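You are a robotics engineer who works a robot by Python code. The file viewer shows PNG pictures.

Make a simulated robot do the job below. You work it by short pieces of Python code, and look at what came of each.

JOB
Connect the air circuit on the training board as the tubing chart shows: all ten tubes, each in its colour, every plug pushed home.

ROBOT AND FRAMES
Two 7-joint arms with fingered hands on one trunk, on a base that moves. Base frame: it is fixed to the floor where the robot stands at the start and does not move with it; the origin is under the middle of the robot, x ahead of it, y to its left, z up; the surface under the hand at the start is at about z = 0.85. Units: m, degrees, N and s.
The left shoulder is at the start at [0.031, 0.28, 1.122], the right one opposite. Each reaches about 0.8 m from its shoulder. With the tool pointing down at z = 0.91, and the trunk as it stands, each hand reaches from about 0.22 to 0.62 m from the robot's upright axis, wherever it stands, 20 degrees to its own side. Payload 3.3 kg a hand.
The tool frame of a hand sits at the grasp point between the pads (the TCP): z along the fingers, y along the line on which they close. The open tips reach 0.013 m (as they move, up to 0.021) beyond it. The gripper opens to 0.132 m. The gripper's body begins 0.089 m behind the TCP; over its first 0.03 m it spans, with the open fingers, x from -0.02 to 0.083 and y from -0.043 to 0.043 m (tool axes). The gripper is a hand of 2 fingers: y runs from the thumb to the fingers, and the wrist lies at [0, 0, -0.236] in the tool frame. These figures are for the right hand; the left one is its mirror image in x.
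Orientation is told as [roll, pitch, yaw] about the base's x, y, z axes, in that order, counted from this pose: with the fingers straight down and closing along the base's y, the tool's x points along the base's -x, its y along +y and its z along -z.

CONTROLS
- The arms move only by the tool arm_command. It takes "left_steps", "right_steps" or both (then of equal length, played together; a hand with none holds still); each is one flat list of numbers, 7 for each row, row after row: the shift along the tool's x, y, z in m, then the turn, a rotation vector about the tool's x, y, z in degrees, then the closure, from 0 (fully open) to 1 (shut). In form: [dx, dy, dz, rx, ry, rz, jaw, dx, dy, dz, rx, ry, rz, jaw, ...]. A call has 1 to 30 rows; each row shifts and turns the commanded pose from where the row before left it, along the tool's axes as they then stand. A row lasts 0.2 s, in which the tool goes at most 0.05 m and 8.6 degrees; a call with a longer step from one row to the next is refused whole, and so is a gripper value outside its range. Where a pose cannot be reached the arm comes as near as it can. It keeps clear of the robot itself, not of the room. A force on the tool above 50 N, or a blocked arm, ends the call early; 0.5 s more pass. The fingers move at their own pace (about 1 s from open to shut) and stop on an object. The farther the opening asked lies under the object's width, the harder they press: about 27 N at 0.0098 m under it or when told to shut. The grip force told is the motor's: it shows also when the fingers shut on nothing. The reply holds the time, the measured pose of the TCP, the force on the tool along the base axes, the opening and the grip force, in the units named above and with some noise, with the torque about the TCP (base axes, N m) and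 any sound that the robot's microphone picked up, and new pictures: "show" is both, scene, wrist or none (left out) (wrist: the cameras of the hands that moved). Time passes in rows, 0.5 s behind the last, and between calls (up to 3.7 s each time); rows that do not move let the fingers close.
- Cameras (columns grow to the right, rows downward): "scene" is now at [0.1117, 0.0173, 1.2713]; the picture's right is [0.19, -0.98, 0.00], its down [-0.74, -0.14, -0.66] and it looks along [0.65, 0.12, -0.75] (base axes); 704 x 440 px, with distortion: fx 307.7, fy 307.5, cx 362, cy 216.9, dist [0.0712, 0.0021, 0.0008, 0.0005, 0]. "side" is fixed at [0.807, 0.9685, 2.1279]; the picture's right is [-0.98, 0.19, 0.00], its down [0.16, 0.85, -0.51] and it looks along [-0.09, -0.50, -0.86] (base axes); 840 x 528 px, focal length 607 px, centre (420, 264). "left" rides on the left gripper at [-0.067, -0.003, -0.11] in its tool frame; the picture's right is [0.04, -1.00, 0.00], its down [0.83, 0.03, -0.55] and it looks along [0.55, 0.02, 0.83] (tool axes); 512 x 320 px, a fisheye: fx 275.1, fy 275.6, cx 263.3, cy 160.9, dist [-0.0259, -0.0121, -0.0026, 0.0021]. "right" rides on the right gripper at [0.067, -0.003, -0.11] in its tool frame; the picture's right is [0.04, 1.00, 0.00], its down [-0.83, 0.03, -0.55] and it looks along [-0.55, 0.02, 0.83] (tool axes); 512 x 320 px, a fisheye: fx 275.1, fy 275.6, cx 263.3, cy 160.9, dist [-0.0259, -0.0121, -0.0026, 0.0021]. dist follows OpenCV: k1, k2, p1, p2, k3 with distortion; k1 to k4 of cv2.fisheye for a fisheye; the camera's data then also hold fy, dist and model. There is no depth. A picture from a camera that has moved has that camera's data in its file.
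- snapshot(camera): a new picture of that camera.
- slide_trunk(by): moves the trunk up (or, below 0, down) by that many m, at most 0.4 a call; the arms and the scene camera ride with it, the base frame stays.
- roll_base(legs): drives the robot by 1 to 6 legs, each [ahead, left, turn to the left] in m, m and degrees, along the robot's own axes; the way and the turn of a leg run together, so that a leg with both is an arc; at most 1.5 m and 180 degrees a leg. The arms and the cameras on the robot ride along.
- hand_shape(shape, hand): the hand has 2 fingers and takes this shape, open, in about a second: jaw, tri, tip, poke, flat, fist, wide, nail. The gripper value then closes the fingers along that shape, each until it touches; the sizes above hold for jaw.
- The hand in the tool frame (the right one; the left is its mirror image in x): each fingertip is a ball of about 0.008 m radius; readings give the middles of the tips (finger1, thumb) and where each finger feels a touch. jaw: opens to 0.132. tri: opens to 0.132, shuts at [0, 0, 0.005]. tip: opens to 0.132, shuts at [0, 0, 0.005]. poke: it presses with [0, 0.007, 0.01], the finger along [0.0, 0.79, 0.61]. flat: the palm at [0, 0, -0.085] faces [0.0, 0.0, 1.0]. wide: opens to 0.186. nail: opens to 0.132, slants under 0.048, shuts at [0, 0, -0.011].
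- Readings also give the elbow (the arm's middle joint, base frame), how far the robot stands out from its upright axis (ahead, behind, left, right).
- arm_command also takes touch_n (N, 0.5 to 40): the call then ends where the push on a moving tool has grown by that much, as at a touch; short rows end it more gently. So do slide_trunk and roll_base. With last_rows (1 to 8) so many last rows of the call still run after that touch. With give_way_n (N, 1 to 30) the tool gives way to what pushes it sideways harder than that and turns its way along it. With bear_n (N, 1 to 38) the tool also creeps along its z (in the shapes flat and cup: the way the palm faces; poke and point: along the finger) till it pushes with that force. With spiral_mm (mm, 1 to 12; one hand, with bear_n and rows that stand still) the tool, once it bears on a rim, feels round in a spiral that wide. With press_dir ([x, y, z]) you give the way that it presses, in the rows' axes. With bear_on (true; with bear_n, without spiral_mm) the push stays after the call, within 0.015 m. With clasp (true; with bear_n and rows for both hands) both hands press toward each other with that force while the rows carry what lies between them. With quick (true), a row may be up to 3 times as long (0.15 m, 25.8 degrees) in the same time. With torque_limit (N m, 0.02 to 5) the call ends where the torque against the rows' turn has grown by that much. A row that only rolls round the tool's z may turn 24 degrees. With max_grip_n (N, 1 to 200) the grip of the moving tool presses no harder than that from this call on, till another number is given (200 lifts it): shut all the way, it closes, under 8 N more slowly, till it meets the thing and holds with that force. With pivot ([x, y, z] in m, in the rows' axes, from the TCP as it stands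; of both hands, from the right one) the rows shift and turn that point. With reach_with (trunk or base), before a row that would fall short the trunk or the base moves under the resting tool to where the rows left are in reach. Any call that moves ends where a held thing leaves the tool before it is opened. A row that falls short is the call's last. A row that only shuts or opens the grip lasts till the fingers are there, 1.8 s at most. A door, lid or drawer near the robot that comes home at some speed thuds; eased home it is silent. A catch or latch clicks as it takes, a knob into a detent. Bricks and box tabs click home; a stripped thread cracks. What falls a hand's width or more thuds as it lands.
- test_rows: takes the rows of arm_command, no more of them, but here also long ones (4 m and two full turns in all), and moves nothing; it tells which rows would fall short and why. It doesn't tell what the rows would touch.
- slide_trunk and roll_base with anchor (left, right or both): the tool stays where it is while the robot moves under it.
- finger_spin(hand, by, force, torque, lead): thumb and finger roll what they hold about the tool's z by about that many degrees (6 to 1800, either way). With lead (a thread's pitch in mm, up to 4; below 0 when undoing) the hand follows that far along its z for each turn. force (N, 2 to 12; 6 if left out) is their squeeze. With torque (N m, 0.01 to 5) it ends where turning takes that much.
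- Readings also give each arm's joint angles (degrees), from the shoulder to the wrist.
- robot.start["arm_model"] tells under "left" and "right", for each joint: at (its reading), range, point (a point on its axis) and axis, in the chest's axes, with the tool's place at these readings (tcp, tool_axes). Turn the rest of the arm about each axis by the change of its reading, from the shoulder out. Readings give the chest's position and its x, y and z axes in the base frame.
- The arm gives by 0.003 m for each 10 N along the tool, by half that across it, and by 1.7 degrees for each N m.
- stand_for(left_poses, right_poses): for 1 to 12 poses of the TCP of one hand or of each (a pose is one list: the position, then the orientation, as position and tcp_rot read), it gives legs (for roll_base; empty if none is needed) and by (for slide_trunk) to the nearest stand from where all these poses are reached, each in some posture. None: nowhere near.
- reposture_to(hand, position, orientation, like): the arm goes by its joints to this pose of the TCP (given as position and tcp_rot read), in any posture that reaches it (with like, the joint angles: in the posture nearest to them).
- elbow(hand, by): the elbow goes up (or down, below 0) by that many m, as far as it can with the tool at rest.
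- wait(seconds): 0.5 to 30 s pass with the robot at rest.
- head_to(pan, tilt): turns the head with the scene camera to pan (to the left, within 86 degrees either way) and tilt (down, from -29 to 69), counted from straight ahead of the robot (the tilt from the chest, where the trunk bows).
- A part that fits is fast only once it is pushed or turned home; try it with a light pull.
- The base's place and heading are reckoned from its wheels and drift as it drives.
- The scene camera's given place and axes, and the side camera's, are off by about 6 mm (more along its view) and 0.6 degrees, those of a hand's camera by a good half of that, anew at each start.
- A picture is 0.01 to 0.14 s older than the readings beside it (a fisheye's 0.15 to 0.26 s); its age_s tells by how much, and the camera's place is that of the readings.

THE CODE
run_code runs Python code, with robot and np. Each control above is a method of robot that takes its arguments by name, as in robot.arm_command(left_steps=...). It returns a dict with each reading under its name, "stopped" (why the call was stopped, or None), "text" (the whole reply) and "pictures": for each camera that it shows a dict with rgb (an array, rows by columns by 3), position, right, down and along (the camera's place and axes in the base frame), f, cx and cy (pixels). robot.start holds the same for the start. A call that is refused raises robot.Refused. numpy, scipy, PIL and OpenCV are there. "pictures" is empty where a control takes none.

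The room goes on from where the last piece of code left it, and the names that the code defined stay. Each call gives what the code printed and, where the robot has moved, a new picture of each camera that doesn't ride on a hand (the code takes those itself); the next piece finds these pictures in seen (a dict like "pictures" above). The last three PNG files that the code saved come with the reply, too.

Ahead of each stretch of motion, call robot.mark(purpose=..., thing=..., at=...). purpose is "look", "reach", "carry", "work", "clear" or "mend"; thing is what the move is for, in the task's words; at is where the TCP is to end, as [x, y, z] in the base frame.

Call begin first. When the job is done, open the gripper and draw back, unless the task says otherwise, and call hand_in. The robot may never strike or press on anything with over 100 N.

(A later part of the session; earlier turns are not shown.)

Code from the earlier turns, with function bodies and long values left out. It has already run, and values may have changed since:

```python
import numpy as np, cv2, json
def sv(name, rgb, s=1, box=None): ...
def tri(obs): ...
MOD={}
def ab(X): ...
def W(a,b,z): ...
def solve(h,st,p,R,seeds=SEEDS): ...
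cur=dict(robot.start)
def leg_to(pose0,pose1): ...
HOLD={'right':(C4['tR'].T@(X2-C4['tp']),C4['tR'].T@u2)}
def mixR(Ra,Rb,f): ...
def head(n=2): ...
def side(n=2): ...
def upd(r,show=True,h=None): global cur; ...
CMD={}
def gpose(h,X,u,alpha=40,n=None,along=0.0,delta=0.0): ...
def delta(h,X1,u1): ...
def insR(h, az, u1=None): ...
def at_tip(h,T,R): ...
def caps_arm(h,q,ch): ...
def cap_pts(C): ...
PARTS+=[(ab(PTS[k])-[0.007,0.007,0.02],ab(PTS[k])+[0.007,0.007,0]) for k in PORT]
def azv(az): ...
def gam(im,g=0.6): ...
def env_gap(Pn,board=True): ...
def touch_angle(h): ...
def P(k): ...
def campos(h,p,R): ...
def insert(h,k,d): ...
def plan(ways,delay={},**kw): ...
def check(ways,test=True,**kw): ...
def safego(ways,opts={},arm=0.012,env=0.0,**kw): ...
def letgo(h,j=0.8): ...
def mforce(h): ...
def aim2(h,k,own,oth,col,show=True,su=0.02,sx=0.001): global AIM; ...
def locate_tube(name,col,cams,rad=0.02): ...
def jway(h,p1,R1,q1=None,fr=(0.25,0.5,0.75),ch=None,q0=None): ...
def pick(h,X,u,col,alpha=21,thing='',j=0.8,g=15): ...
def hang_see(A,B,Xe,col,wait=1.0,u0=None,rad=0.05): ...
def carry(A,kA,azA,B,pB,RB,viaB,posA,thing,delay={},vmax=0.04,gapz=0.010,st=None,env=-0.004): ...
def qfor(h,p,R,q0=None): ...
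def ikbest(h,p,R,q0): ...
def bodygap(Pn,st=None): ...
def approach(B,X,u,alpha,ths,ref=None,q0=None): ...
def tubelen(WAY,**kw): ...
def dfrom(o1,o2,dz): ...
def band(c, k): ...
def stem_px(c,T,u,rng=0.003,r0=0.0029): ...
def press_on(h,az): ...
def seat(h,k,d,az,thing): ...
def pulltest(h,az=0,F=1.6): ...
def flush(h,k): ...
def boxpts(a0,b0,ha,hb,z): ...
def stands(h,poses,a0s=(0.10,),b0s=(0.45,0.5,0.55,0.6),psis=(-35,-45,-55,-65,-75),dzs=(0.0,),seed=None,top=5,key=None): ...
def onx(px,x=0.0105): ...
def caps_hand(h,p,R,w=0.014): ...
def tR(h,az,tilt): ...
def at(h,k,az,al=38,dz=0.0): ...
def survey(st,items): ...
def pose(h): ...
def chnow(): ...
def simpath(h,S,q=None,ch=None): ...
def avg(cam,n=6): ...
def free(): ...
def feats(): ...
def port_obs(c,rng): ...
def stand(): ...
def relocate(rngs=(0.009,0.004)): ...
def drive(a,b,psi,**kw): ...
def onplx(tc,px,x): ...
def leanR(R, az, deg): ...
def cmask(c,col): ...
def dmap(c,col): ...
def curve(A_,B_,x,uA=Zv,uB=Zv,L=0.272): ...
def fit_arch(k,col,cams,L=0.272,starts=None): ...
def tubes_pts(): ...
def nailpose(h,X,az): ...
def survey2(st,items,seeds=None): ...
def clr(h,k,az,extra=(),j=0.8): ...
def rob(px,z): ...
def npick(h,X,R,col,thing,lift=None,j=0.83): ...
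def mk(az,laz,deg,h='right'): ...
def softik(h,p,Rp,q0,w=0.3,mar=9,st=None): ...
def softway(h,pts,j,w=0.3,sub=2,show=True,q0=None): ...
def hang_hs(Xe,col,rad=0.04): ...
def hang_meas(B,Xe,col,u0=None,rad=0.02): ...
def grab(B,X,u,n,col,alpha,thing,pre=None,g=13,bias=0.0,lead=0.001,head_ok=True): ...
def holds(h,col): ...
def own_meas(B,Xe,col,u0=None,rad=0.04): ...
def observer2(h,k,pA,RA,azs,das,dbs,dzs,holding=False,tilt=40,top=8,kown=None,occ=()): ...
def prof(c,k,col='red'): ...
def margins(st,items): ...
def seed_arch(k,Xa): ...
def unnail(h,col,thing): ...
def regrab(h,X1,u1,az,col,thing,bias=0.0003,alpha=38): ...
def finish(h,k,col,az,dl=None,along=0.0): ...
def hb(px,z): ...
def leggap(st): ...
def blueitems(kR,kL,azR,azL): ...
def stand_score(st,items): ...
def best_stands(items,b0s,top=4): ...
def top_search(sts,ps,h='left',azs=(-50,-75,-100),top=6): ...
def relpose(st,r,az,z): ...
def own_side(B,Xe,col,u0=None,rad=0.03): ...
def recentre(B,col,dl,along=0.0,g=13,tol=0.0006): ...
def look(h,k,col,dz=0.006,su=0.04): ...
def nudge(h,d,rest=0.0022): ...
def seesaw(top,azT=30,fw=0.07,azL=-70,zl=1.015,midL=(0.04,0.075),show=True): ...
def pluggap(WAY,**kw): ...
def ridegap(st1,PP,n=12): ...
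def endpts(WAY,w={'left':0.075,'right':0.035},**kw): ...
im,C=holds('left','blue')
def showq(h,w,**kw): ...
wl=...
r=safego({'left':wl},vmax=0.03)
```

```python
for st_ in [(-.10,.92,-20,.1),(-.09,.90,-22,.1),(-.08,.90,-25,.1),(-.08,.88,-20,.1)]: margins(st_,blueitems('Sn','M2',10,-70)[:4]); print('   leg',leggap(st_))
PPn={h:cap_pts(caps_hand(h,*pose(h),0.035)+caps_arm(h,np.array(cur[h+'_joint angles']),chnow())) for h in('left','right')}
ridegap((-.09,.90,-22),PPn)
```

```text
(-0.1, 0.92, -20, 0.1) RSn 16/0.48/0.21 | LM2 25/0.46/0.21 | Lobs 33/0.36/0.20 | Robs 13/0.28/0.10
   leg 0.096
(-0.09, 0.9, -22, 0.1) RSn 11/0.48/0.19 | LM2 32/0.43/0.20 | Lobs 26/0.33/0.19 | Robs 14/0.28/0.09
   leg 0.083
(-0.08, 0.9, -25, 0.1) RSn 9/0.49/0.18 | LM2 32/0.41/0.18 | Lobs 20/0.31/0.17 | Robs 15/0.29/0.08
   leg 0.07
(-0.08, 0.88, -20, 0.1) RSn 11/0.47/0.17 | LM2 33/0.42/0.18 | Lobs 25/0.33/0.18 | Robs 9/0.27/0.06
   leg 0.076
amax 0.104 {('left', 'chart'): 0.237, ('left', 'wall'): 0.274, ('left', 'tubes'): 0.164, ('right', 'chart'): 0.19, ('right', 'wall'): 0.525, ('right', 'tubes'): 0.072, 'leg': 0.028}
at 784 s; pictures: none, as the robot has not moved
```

```python
def drive2(poses):
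    s=stand(); legs=[]
    for q in poses: legs.append(leg_to(s,q)); s=q
    print('legs',np.round(legs,3).tolist()); r=upd(robot.roll_base(legs=legs)); CMD.clear(); return r
def pathgap(poses,n=10):
    s=stand(); g=9; am=-1
    for q in poses:
        leg=leg_to(s,q)
        for f in np.linspace(0,1,n):
            dth=np.radians(leg[2])*f; sn,c=(np.sin(dth)/dth,(1-np.cos(dth))/dth) if abs(dth)>1e-6 else (1,0); d=np.array([[sn,-c],[c,sn]])@np.array(leg[:2])*f; t0=np.radians(s[2]); o=np.array(s[:2])+np.array([[np.cos(t0),-np.sin(t0)],[np.sin(t0),np.cos(t0)]])@d
            g=min(g,leggap((o[0],o[1],s[2]+np.degrees(dth)))); am=max(am,o[0])
        s=q
    print('leg gap',g,'amax %.3f'%am); return g
route=[(-.055,.66,-30),(-.10,.92,-20)]
if pathgap(route)>0.05:
    robot.mark(purpose='carry',thing='third blue tube to START',at=list(relpose(route[-1],.453,24,1.42)))
    drive2(route); H=relocate(); print(touch_angle('left'),cur['left_finger_force'])
```

```text
leg gap 0.069 amax 0.104
legs [[-0.396, 0.183, 27.26], [-0.151, 0.217, 10.0]]
t 788.9 stopped: None []
  left ab [0.3487 0.9681 1.4202] F [0.6, 0.1, -0.5] w 0.0063 9.9 tips [[0.0, 10.4, -11.3], [0.0, -13.4, -11.8]] touch [[0.0011, 0.0055, -0.0074], [-0.0009, -0.007, -0.0095]] q [153.0, 41.0, -95.0, 79.0, -71.0, 46.0, 11.0]
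  right ab [0.2574 0.7799 1.0853] F [-1.1, 0.4, 0.9] w 0.0456 0.0 tips [[-0.1, 30.6, 5.7], [0.1, -31.6, 4.7]] touch None q [126.0, 12.0, -99.0, 122.0, -62.0, -7.0, 78.0]
n 3 shift mm [-5.  -2.8] deg -0.37 res [0.1 0.4 0.4]
n 3 shift mm [ 0. -0.] deg -0.01 res [0.1 0.5 0.4]
stand [ -0.107   0.919 -19.836]
n-offset 3.1 mm, tips 23.8 apart 9.9
at 789 s; pictures: scene, side
```

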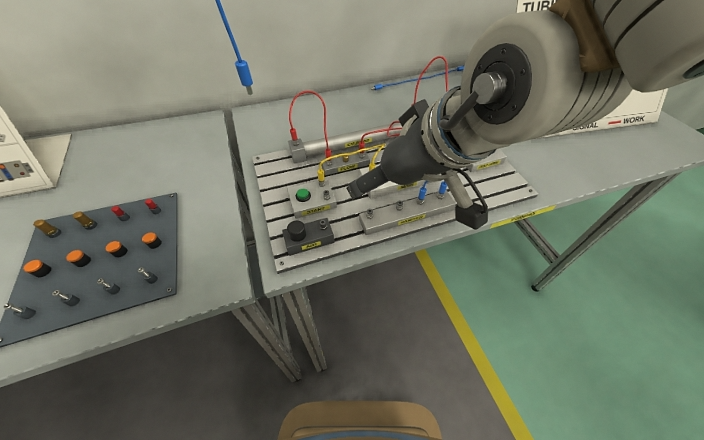

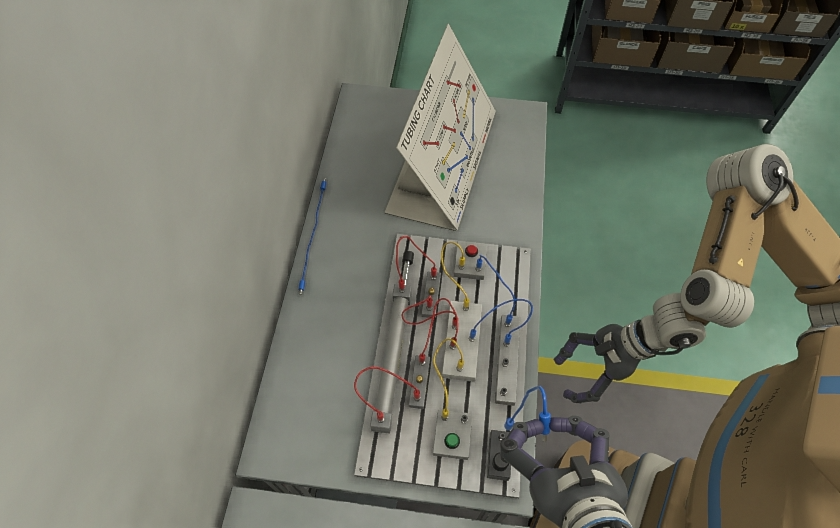

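```python
H=head(2); S_=side(2); X0,e=tri([(H,np.array([243,73.])),(S_,np.array([510,425.]))]); p0,R0=pose('left'); off=X0-p0; print(ab(X0),e,'offset',ab(off))
tgt=W(.335,.89,1.37); wl=softway('left',[(tgt,R0,0.6)],1.0)
Xe=tgt+off; Rr=tR('right',18,35); pr=Xe-Rr[:,2]*0.045-azv(18)*0.015; print(ab(Xe),ab(pr))
robot.mark(purpose='reach',thing='free plug of the third blue tube',at=list(pr))
r=safego({'left':wl,'right':[(pr,Rr,0.65)]},vmax=0.02)
if r:
    upd(robot.wait(seconds=1.0),False); X1,u1=own_side('right',Xe,'blue',rad=0.04)
```

```text
[0.3588 0.8996 1.1899] [array([-1.6,  0.8]), array([-0.1, -1.3])] offset [ 0.0121 -0.053  -0.2305]
[0.335 0.89  1.37 ] z [ 0.17 -0.75 -0.64] x [ 0.12 -0.63  0.77] [144, 37, -91, 87, -65, 38, 20]
[0.3471 0.837  1.1395] [0.3083 0.8244 1.1764]
left q [144.  37. -91.  87. -64.  38.  20.] ikerr 0.0 {'chart': (0.685, 8), 'table': (0.403, 8), 'wall': (0.495, 0), 'parts': (0.437, 8), 'tubes': (0.428, 8)}
right q [133.   1. -96.  93. -62.  11.  64.] ikerr 0.0 {'chart': (0.5, 0), 'table': (0.227, 0), 'wall': (0.555, 8), 'parts': (0.186, 0), 'tubes': (0.148, 0)}
arm-arm 0.095 at 8 of 9 end 0.095
   ['every row is in reach']
t 791.8 stopped: None []
  left ab [0.3377 0.9057 1.3701] F [0.3, 0.2, -0.6] w 0.0063 9.6 tips [[0.0, 10.4, -11.3], [0.0, -13.4, -11.8]] touch [[0.0011, 0.0037, -0.0066], [-0.0002, -0.0076, -0.0091]] q [144.0, 37.0, -89.0, 88.0, -66.0, 38.0, 20.0]
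  right ab [0.3097 0.838  1.1754] F [0.5, 0.0, 0.5] w 0.0456 0.0 tips [[-0.1, 30.6, 5.7], [0.1, -31.6, 4.7]] touch None q [132.0, 1.0, -94.0, 94.0, -64.0, 10.0, 64.0]
   meas-cmd left [0.4 1.9 1. ] [-0.42 -0.02 -0.09]
   meas-cmd right [ 0.4  1.4 -1.5] [-0.09  0.03 -0.12]
  err left [0.4 1.8 1. ] 0.42
  err right [ 0.4  1.4 -1.5] 0.15
own [0.3463 0.8421 1.1378] [ 0.0103  0.032  -0.9994]
at 794 s; pictures: scene, side, a.png
```

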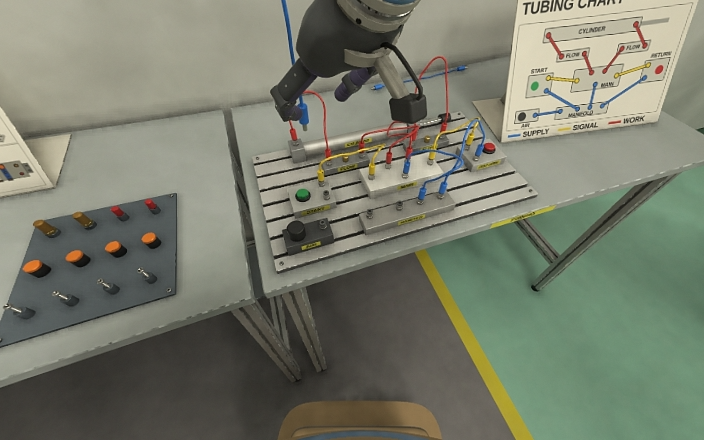

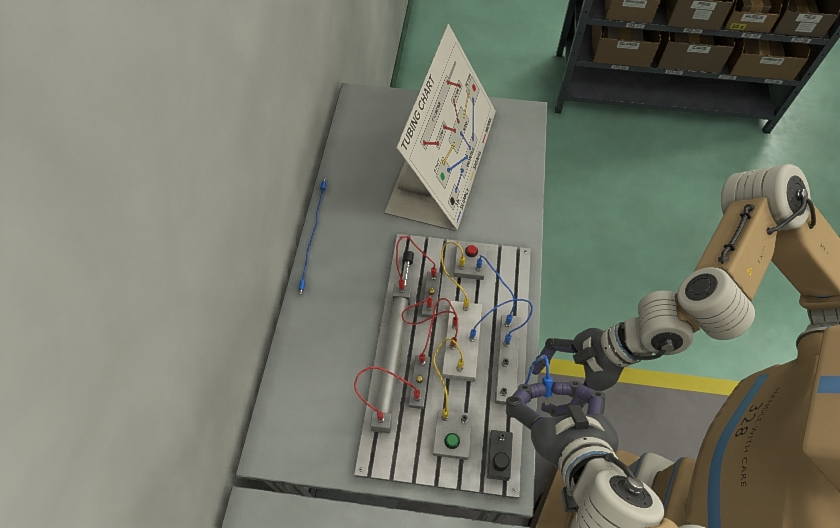

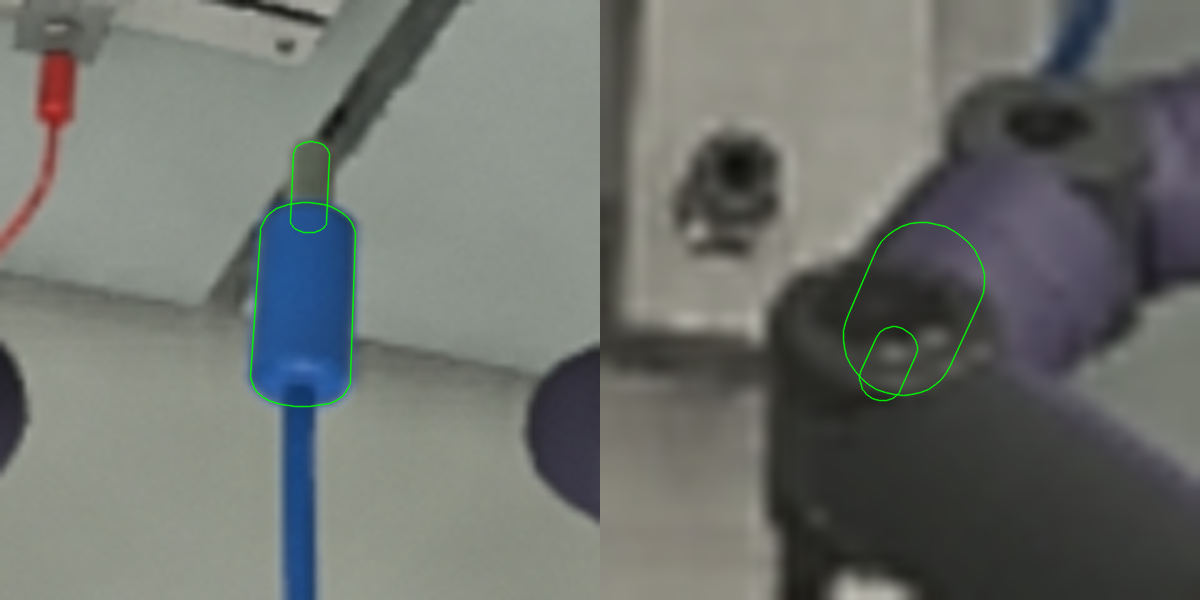

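```python
n=azv(18); n=n-(n@u1)*u1; n/=np.linalg.norm(n)
ok=grab('right',X1,u1,n,'blue',36,'free plug of the third blue tube',bias=-0.0007,lead=0,head_ok=False); print(ok,cur['right_finger_force'],delta('right',*HOLD['right']))
```

```text
t 795.5 stopped: None []
  right ab [0.3456 0.8555 1.1421] F [0.5, 0.4, 0.8] w 0.027 0.1 tips [[0.6, 20.9, 5.4], [0.3, -22.0, 4.5]] touch None q [126.0, -3.0, -98.0, 88.0, -59.0, 4.0, 62.0]
   meas-cmd right [ 0.5  0.3 -2. ] [-0.27  0.09  0.02]
  err right [ 0.  -0.9 -0.4] 0.23
right in tool [ 0.5 -2.6  3.7] alpha 36.5 side -0.2 delta -1.3 ahead -0.9 tip [14.8 -2.7 23.1]
delta by head 0.3 [array([ 0.6, -1. ]), array([ 0.1, -0.4])]
shift [ 1.6 -2.1 -1.2]
t 798.1 stopped: None []
  right ab [0.3442 0.8525 1.1426] F [0.1, -0.4, 0.7] w 0.0096 12.6 tips [[0.0, 11.8, 4.9], [-1.0, -11.8, 4.2]] touch [[-0.0001, 0.0064, 0.0047], [-0.0001, -0.0064, 0.0035]] q [126.0, -2.0, -98.0, 89.0, -59.0, 4.0, 62.0]
   meas-cmd right [ 1.1  0.5 -1.5] [-0.26  0.03  0.06]
right in tool [-1.4  0.7  5. ] alpha 37.2 side -1.1 delta 1.0 ahead -1.0 tip [13.2  0.2 24.2]
n-offset -0.6 mm, tips 23.6 apart
True 12.6 (np.float64(1.0), np.float64(0.2))
at 798 s; pictures: scene, side, b.png
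```

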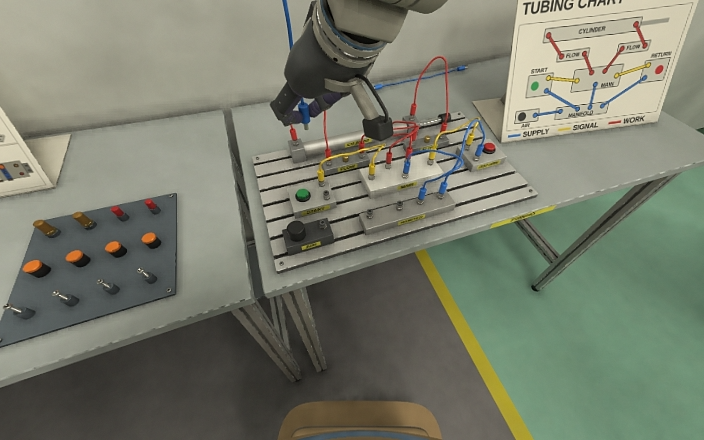

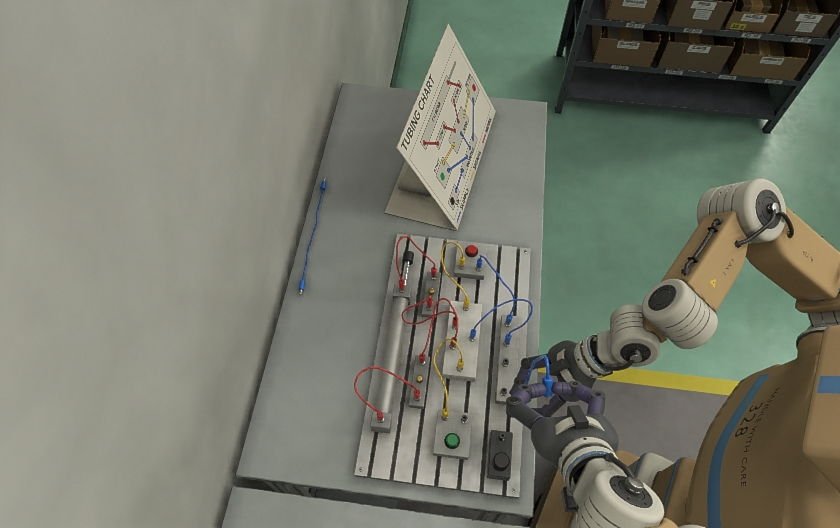

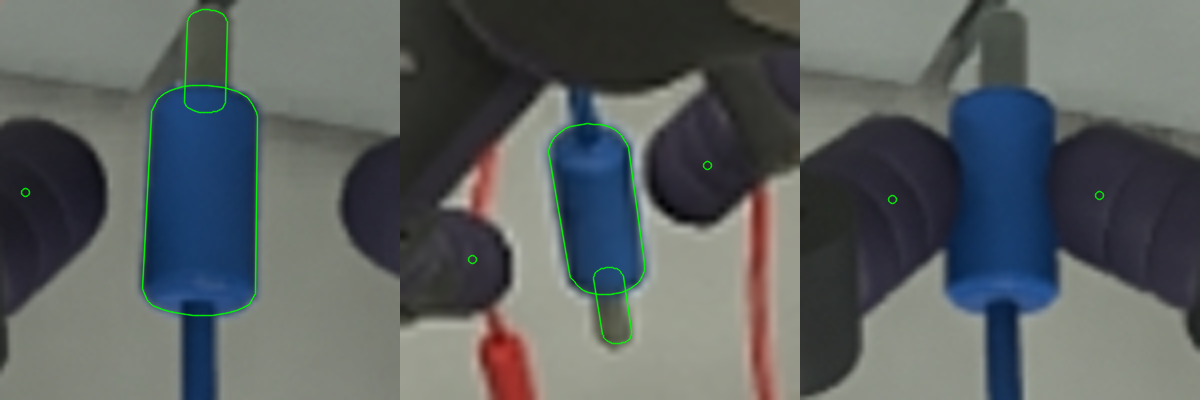

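```python
WAY=seesaw(W(.295,.79,1.232),fw=0.058,midL=(0.04,0.07)); L_=tubelen(WAY,vmax=0.025)
robot.mark(purpose='carry',thing='third blue tube, turning it for the regrip',at=list(WAY['left'][-1][0]))
if L_<0.245:
    r=safego(WAY,arm=0.03,vmax=0.025)
    if r: im,C=holds('right','blue'); print(delta('right',*HOLD['right'])); im2,C2=holds('left','blue'); sv('a.png',np.hstack([im,im2]))
```

```text
[0.307 0.802 1.169] z [ 0.51  0.18 -0.84] x [-0.79 -0.29 -0.54] [131, 4, -96, 93, -64, 13, 58]
[0.295 0.79  1.205] z [ 0.48  0.19 -0.86] x [-0.78 -0.34 -0.52] [135, 6, -95, 90, -66, 21, 52]
[0.295 0.79  1.232] z [ 0.38  0.18 -0.91] x [-0.8  -0.43 -0.42] [140, 0, -101, 74, -68, 37, 38]
[0.379 0.936 1.246] z [ 0.13 -0.66 -0.74] x [ 0.21 -0.72  0.67] [133, 45, -96, 96, -64, 33, 15]
[0.375 0.893 1.104] z [ 0.05 -0.62 -0.78] x [ 0.22 -0.76  0.62] [115, 43, -100, 103, -52, 19, 15]
[0.345 0.819 1.015] z [ 0.26 -0.74 -0.62] x [ 0.21 -0.59  0.78] [96, 38, -102, 118, -32, -22, 18]
tube span now 0.229 max 0.229
left q [ 89.  39. -92. 118. -39. -23.  16.] ikerr 0.0 {'chart': (0.519, 18), 'table': (0.152, 18), 'wall': (0.458, 9), 'parts': (0.095, 18), 'tubes': (0.107, 18)}
right q [ 142.   -0. -103.   75.  -65.   39.   40.] ikerr 0.0 {'chart': (0.539, 5), 'table': (0.279, 0), 'wall': (0.529, 0), 'parts': (0.211, 0), 'tubes': (0.208, 0)}
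arm-arm 0.093 at 0 of 19 end 0.125
   ['every row is in reach']
t 802.5 stopped: None []
  left ab [0.3471 0.8361 1.0146] F [-0.2, -0.3, 0.4] w 0.0062 10.6 tips [[0.0, 10.4, -11.3], [0.0, -13.4, -11.8]] touch [[0.0005, 0.0038, -0.0056], [0.0007, -0.0075, -0.008]] q [97.0, 39.0, -103.0, 120.0, -33.0, -23.0, 20.0]
  right ab [0.2974 0.8048 1.2348] F [0.7, 0.5, 0.0] w 0.0096 13.1 tips [[0.0, 11.8, 4.9], [0.8, -11.0, 3.6]] touch [[0.0004, 0.007, 0.0055], [-0.0003, -0.0064, 0.004]] q [141.0, 0.0, -100.0, 75.0, -69.0, 37.0, 39.0]
   meas-cmd left [0.  1.8 1.4] [-0.27 -0.2   0.04]
   meas-cmd right [0.5 1.6 0.9] [-0.19 -0.02 -0.03]
  err left [-1.2  2.4 -0.3] 0.26
  err right [-0.5  0.8  2.2] 0.12
right in tool [-0.9  0.7  4.4] alpha 39.4 side -2.3 delta 0.2 ahead -1.2 tip [14.4 -0.3 23. ]
n-offset 0.6 mm, tips 22.8 apart 13.1
(np.float64(1.1), np.float64(0.8))
left in tool [ 0.3 -2.5 -6.6] alpha 87.8 side -1.6 delta -11.8 ahead -0.7 tip [-23.8  -3.2  -5.7]
n-offset 4.8 mm, tips 23.8 apart 10.6
at 803 s; pictures: scene, side, a.png
```

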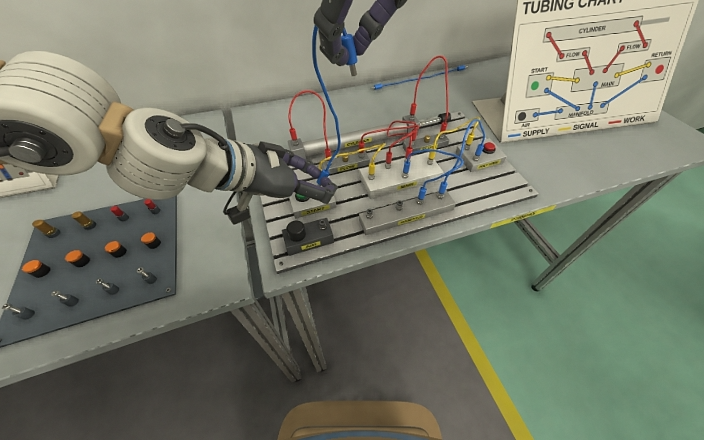

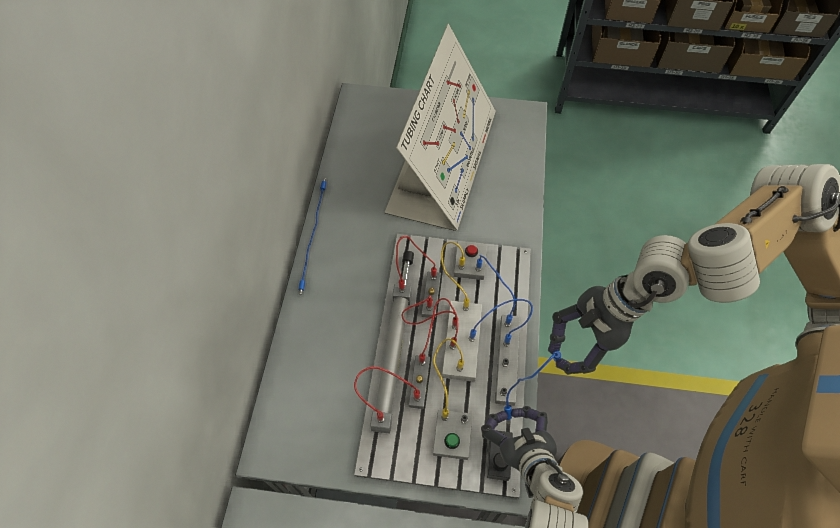

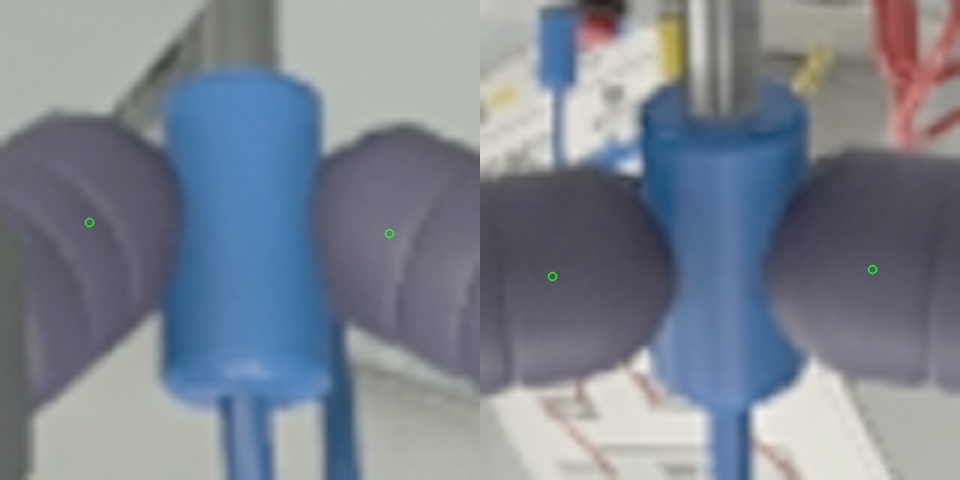

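```python
Xe=unnail('left','blue','lower plug of the third blue tube'); upd(robot.wait(seconds=0.8),False); X1,u1=own_meas('left',Xe,'blue'); print(touch_angle('right'),cur['right_finger_force'])
print(cur.get('left_touch')); p0,R0=pose('left'); print('in tool',(R0.T@(X1-p0)*1000).round(1),R0.T@u1)
```

```text
own [0.3316 0.8412 1.019 ] [-0.3758  0.1359 -0.9167]
n-offset -0.4 mm, tips 23.2 apart 13.1
None
in tool [-11.    5.2 -20.4] [-0.8748  0.3052  0.3763]
at 807 s; pictures: scene, side, a.png
```

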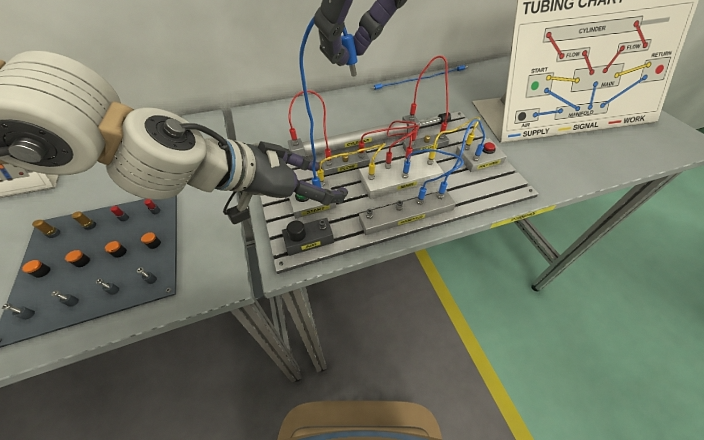

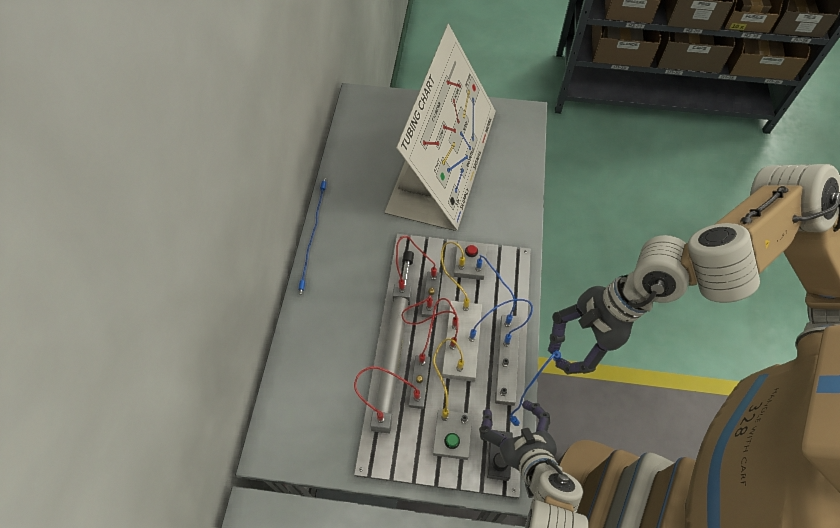

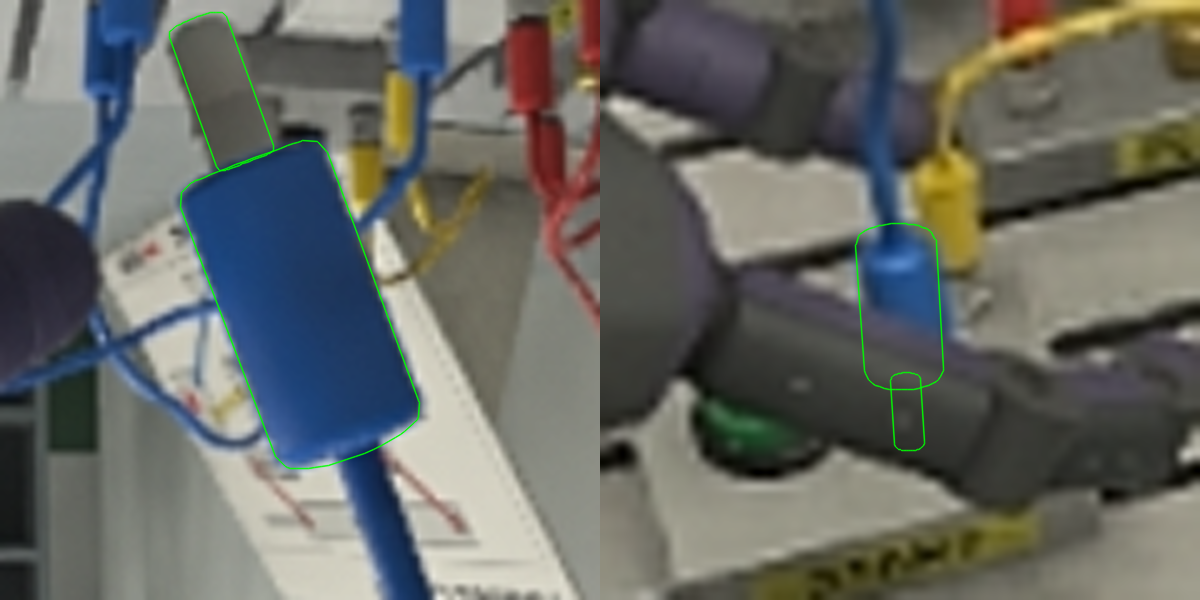

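```python
n=azv(-70); n=n-(n@u1)*u1; n/=np.linalg.norm(n); pg,Rg=gpose('left',X1,u1,38,n=n)
res=check({'left':[((p0+pg)/2,mixR(R0,Rg,.5),0.65),(pg,Rg,0.8)]},vmax=0.025)
if res['reach'] and res['arm']>0.03:
    ok=regrab('left',X1,u1,-70,'blue','lower plug of the third blue tube',bias=0.0005); print(ok,cur['left_finger_force'],delta('left',*HOLD['left']))
```

```text
left q [104.  26. -97.  90. -60.  22.  26.] ikerr 0.0 {'chart': (0.523, 0), 'table': (0.151, 2), 'wall': (0.468, 6), 'parts': (0.087, 6), 'tubes': (0.096, 0)}
arm-arm 0.095 at 6 of 7 end 0.095
   ['every row is in reach']
t 809.2 stopped: None []
  left ab [0.3352 0.8566 1.0229] F [0.7, -0.1, 0.4] w 0.0236 0.0 tips [[1.1, 15.9, 3.5], [-0.4, -19.4, 3.7]] touch None q [107.0, 26.0, -101.0, 92.0, -56.0, 23.0, 29.0]
   meas-cmd left [-0.  -0.1 -1.9] [0.2  0.2  0.05]
  err left [-0.  -0.1 -1.8] 0.29
left in tool [ 1.7 -0.1  5.6] alpha 35.1 side 0.4 delta 1.6 ahead -0.6 tip [-12.2   0.1  25.4]
delta by head 3.0 [array([-0. , -0.1]), array([ 0., -0.])]
shift [1.7 0.  1.2]
t 811.9 stopped: None []
  left ab [0.3347 0.8542 1.0223] F [0.5, -0.2, 0.2] w 0.0104 12.8 tips [[0.4, 10.9, 5.2], [-0.1, -11.3, 4.6]] touch [[-0.0015, 0.0057, 0.0038], [-0.0002, -0.0068, 0.0035]] q [107.0, 25.0, -101.0, 91.0, -56.0, 23.0, 29.0]
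   meas-cmd left [-0.  -1.  -2.1] [0.23 0.15 0.06]
left in tool [-0.3 -1.1  4.3] alpha 35.0 side -1.0 delta -0.7 ahead -0.5 tip [-14.1  -1.5  24.1]
n-offset -1.5 mm, tips 22.2 apart
True 12.8 (np.float64(-0.7), np.float64(0.2))
at 812 s; pictures: scene, side, b.png
```

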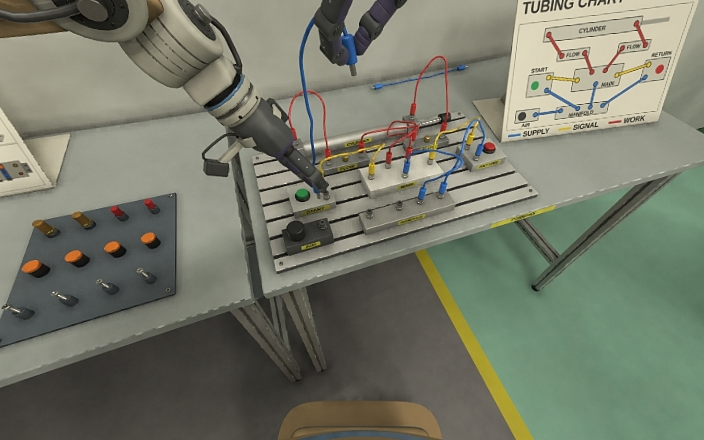

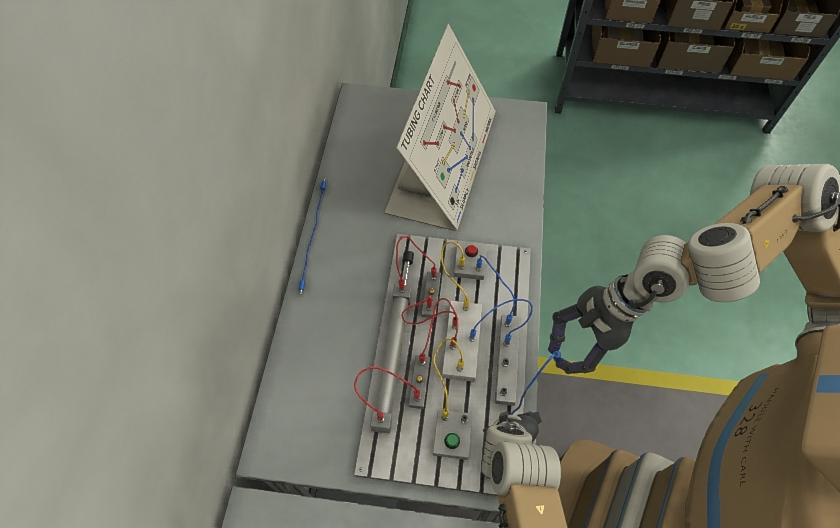

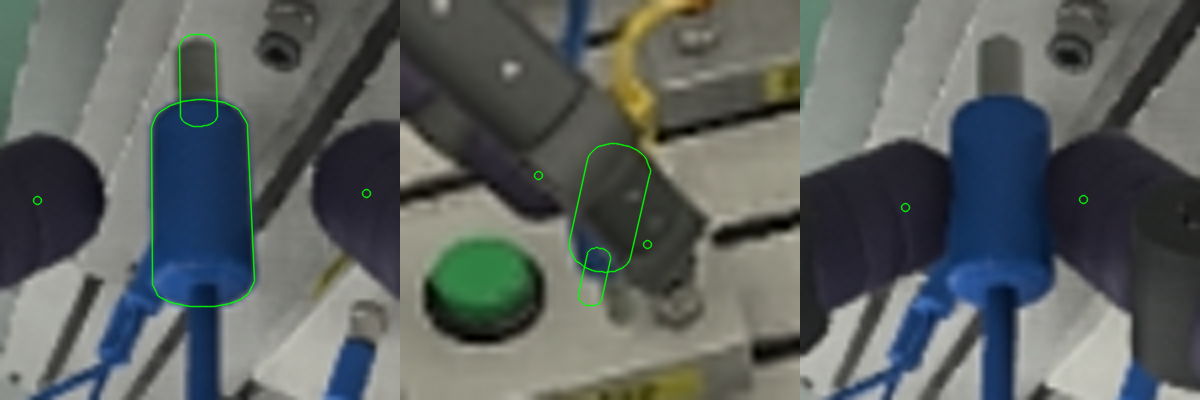

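```python
robot.mark(purpose='mend',thing='centre the pinch on the lower blue plug',at=list(pose('left')[0]))
sv('a.png',gam(recentre('left','blue',-0.0011,tol=0.0007))); print(delta('left',*HOLD['left']))
```

```text
moved -1.6 of -1.1
t 815.1 stopped: None []
  left ab [0.3337 0.8554 1.0233] F [-0.3, -0.1, 0.1] w 0.0108 13.2 tips [[0.5, 12.4, 4.8], [0.2, -11.8, 3.4]] touch [[0.0, 0.007, 0.0046], [0.0009, -0.006, 0.004]] q [107.0, 26.0, -101.0, 92.0, -56.0, 23.0, 29.0]
   meas-cmd left [ 0.  -0.9 -0.2] [0.26 0.17 0.18]
moved -1.6
left in tool [ 2.2 -0.8  6.3] alpha 34.6 side -1.1 delta 2.4 ahead -0.4 tip [-11.5  -1.2  26.1]
n-offset 0.2 mm, tips 24.2 apart 13.2
(np.float64(2.7), np.float64(-0.8))
at 815 s; pictures: scene, side, a.png
```

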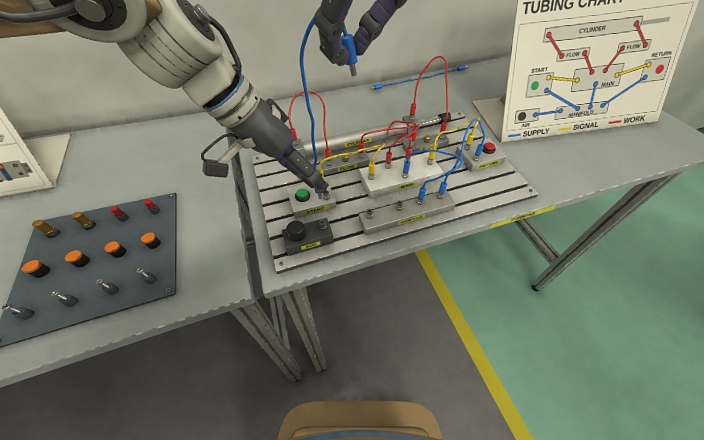

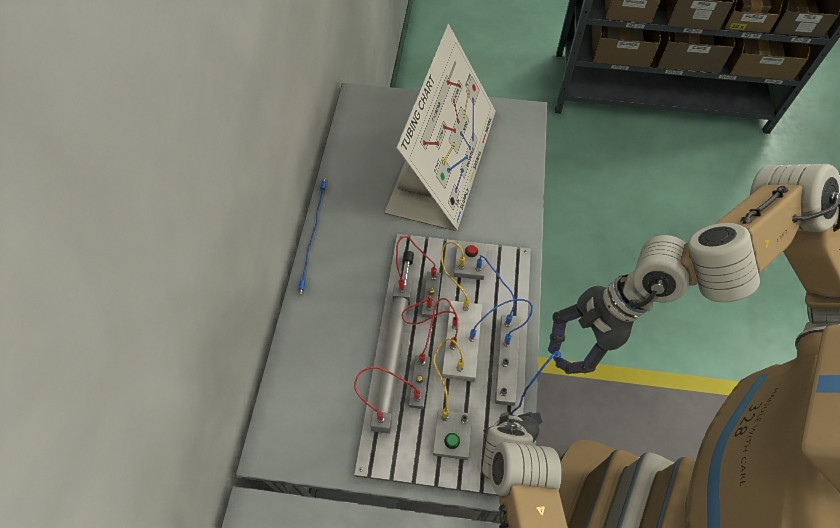

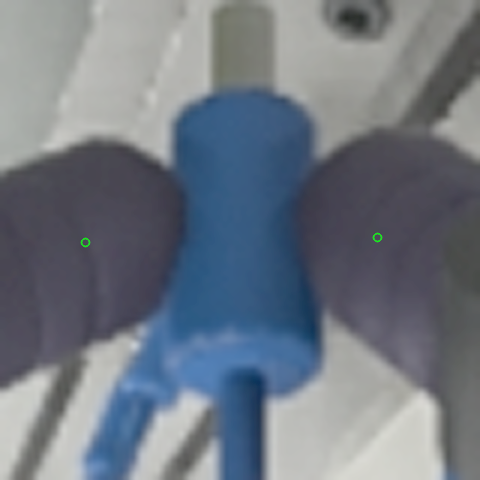

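```python
im,C=holds('right','blue'); ST=tuple(stand())+(0.1,)
for az in (-5,0,5,10,15):
    RA=insR('right',az); pA=at_tip('right',P('Sn')+[0,0,0.010],RA); s=solve('right',ST,pA,RA,seeds=[np.array([100,10,-115,90,-40,-10,50.])])
    print(az,{k:round(v,3) for k,v in env_gap(cap_pts(caps_hand('right',pA-[0,0,.022],RA,0.022))).items()},(round(s[0][0]),s[0][1].round()) if s else None)
azA=5; RA=insR('right',azA); pA=at_tip('right',P('Sn')+[0,0,0.010],RA)
obs=observer2('left','Sn',pA,RA,[-60,-70,-80,-90],[-0.025,-0.01,0.005,0.02,0.035],[0.07,0.085,0.10,0.115],[0.03,0.045,0.06],holding=True)
print([(np.round(lo,3).tolist(),np.round(hi,3).tolist()) for lo,hi in PARTS])
```

```text
right in tool [-1.1  0.5  4.7] alpha 40.3 side -1.1 delta 0.5 ahead -1.1 tip [14.5 -0.  23.1]
n-offset -0.1 mm, tips 23.2 apart 12.9
-5 {'chart': 0.45, 'table': 0.052, 'wall': 0.456, 'parts': 0.008, 'tubes': 0.028} (8, array([ 84., -15., -85.,  60., -65., -44.,  49.]))
0 {'chart': 0.446, 'table': 0.052, 'wall': 0.458, 'parts': 0.009, 'tubes': 0.03} (12, array([ 84., -11., -87.,  65., -62., -41.,  45.]))
5 {'chart': 0.442, 'table': 0.052, 'wall': 0.457, 'parts': 0.009, 'tubes': 0.03} (15, array([ 85.,  -8., -88.,  68., -59., -38.,  40.]))
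10 {'chart': 0.439, 'table': 0.052, 'wall': 0.455, 'parts': 0.009, 'tubes': 0.028} (17, array([ 85.,  -6., -89.,  70., -56., -35.,  35.]))
15 {'chart': 0.436, 'table': 0.052, 'wall': 0.453, 'parts': 0.009, 'tubes': 0.026} (20, array([ 85.,  -3., -89.,  71., -53., -31.,  29.]))
0 (-60, 0.035, 0.085, 0.03) [0.028, 0.066, 0.035] {'clear': 0.006, 'dist': 0.209, 'az': -83.0, 'el': -25.0, 'off': 22.0} sep 88 m 30
1 (-70, 0.035, 0.07, 0.045) [0.027, 0.06, 0.034] {'clear': 0.008, 'dist': 0.209, 'az': -89.0, 'el': -30.0, 'off': 19.0} sep 94 m 30
2 (-60, 0.035, 0.1, 0.03) [0.041, 0.08, 0.035] {'clear': 0.005, 'dist': 0.222, 'az': -83.0, 'el': -24.0, 'off': 22.0} sep 88 m 30
3 (-60, 0.035, 0.085, 0.045) [0.033, 0.071, 0.035] {'clear': 0.012, 'dist': 0.216, 'az': -83.0, 'el': -29.0, 'off': 22.0} sep 88 m 29
4 (-70, 0.035, 0.085, 0.045) [0.037, 0.073, 0.034] {'clear': 0.005, 'dist': 0.222, 'az': -89.0, 'el': -28.0, 'off': 19.0} sep 94 m 30
5 (-60, 0.035, 0.1, 0.045) [0.044, 0.085, 0.035] {'clear': 0.011, 'dist': 0.229, 'az': -83.0, 'el': -27.0, 'off': 22.0} sep 88 m 29
6 (-60, 0.035, 0.07, 0.06) [0.03, 0.065, 0.035] {'clear': 0.019, 'dist': 0.211, 'az': -82.0, 'el': -34.0, 'off': 24.0} sep 87 m 28
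7 (-70, 0.035, 0.07, 0.06) [0.032, 0.067, 0.034] {'clear': 0.015, 'dist': 0.217, 'az': -89.0, 'el': -33.0, 'off': 21.0} sep 94 m 29
[([0.297, 0.365, 0.85], [0.625, 0.947, 0.862]), ([0.405, 0.375, 0.85], [0.475, 0.472, 0.884]), ([0.425, 0.395, 0.85], [0.457, 0.427, 0.897]), ([0.405, 0.545, 0.85], [0.475, 0.722, 0.888]), ([0.405, 0.795, 0.85], [0.475, 0.892, 0.884]), ([0.423, 0.843, 0.85], [0.455, 0.875, 0.897]), ([0.508, 0.475, 0.85], [0.536, 0.582, 0.88]), ([0.508, 0.687, 0.85], [0.536, 0.794, 0.88]), ([0.515, 0.521, 0.85], [0.529, 0.535, 0.895]), ([0.515, 0.733, 0.85], [0.529, 0.747, 0.895]), ([0.57, 0.527, 0.85], [0.606, 0.857, 0.9]), ([0.58, 0.43, 0.875], [0.595, 0.53, 0.89]), ([0.576, 0.41, 0.87], [0.6, 0.436, 0.894]), ([0.315, 0.562, 0.85], [0.36, 0.765, 0.884]), ([0.315, 0.815, 0.85], [0.36, 0.925, 0.893]), ([0.32, 0.875, 0.85], [0.358, 0.913, 0.92]), ([0.332, 0.834, 0.889], [0.346, 0.848, 0.909]), ([0.335, 0.738, 0.88], [0.349, 0.752, 0.9]), ([0.336, 0.673, 0.879], [0.35, 0.687, 0.899]), ([0.336, 0.626, 0.879], [0.35, 0.64, 0.899]), ([0.336, 0.579, 0.88], [0.35, 0.593, 0.9]), ([0.411, 0.807, 0.881], [0.425, 0.821, 0.901]), ([0.451, 0.807, 0.879], [0.465, 0.821, 0.899]), ([0.432, 0.699, 0.882], [0.446, 0.713, 0.902]), ([0.412, 0.627, 0.883], [0.426, 0.641, 0.903]), ([0.452, 0.651, 0.883], [0.466, 0.665, 0.903]), ([0.451, 0.604, 0.887], [0.465, 0.618, 0.907]), ([0.432, 0.555, 0.883], [0.446, 0.569, 0.903]), ([0.413, 0.447, 0.88], [0.427, 0.461, 0.9]), ([0.454, 0.447, 0.877], [0.468, 0.461, 0.897]), ([0.514, 0.773, 0.874], [0.528, 0.787, 0.894]), ([0.516, 0.561, 0.873], [0.53, 0.575, 0.893]), ([0.515, 0.482, 0.876], [0.529, 0.496, 0.896]), ([0.581, 0.536, 0.895], [0.595, 0.55, 0.915]), ([0.514, 0.694, 0.876], [0.528, 0.708, 0.896]), ([0.579, 0.834, 0.897], [0.593, 0.848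, 0.917])]
at 815 s; pictures: none, as the robot has not moved
```

```python
pB,RB=obs[3]; pr0,Rr0=pose('right'); pl0,Rl0=pose('left')
WAY={'right':[(W(.34,.805,1.11),mixR(Rr0,RA,.6),1.0),(pA+W(-.008,0,.05),RA,1.0),(pA,RA,1.0)],'left':[(W(.40,.905,1.02),mixR(Rl0,RB,.6),1.0),(pB+W(-.003,.008,.012),RB,1.0),(pB,RB,1.0)]}
L_=tubelen(WAY,vmax=0.025); pluggap(WAY,vmax=0.025)
robot.mark(purpose='carry',thing='third blue tube to START, near port',at=list(pA))
if L_<0.24:
    r=safego(WAY,arm=0.02,vmax=0.025)
    if r: d=look('right','Sn','blue')
```

```text
tube span now 0.213 max 0.213
right held plug gap 0.028 at 14, end 0.028
left held plug gap 0.070 at 14, end 0.070
left q [ 94.  37. -97.  93. -52.  -7.  16.] ikerr 0.0 {'chart': (0.549, 0), 'table': (0.104, 14), 'wall': (0.397, 14), 'parts': (0.059, 14), 'tubes': (0.072, 14)}
right q [  91.  -11. -104.   67.  -52.  -26.   51.] ikerr 0.0 {'chart': (0.452, 14), 'table': (0.074, 14), 'wall': (0.458, 14), 'parts': (0.024, 14), 'tubes': (0.028, 13)}
arm-arm 0.035 at 14 of 15 end 0.035
   ['every row is in reach']
t 818.7 stopped: None []
  left ab [0.4559 0.9139 0.9664] F [-0.1, 0.3, 0.5] w 0.0101 5.4 tips [[0.5, 12.4, 4.8], [0.2, -11.8, 3.4]] touch [[0.0012, 0.0062, 0.0046], [0.001, -0.0063, 0.0041]] q [101.0, 36.0, -108.0, 95.0, -44.0, -5.0, 21.0]
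  right ab [0.4157 0.8291 0.936 ] F [-0.5, 0.2, 0.0] w 0.0088 12.8 tips [[0.0, 11.8, 4.9], [-0.3, -11.4, 4.3]] touch [[0.0, 0.0069, 0.0053], [0.0003, -0.0066, 0.0037]] q [100.0, -14.0, -118.0, 72.0, -45.0, -19.0, 64.0]
   meas-cmd right [-0.5  0.6 -2.8] [ 0.18 -0.04 -0.15]
   meas-cmd left [ 0.9 -0.4 -2.9] [0.32 0.16 0.03]
  err right [-0.4  0.6 -2.6] 0.24
  err left [ 1.4 -0.1 -2.4] 0.16
right in tool [-1.3  0.3  4.9] alpha 39.3 side -0.7 delta 0.8 ahead -1.1 tip [14.   0.  23.5]
right across by sleeve -3.3 by stem -3.4 scores 0.74 0.88 tilt seen 0.6 mm per pic px 0.055
   by height [-3.9 -3.6 -6. ]
left across by sleeve -4.4 by stem -3.1 scores 0.82 0.60 tilt seen 11.9 mm per pic px 0.067
offset (a,b,z) mm [-4.  -3.7 -5.9] port [0.414  0.8106 0.9024] tilt [ 0.016  0.012 -1.   ]
n-offset -0.3 mm, tips 23.2 apart 12.8
at 819 s; pictures: scene, side, a.png, b.png
```

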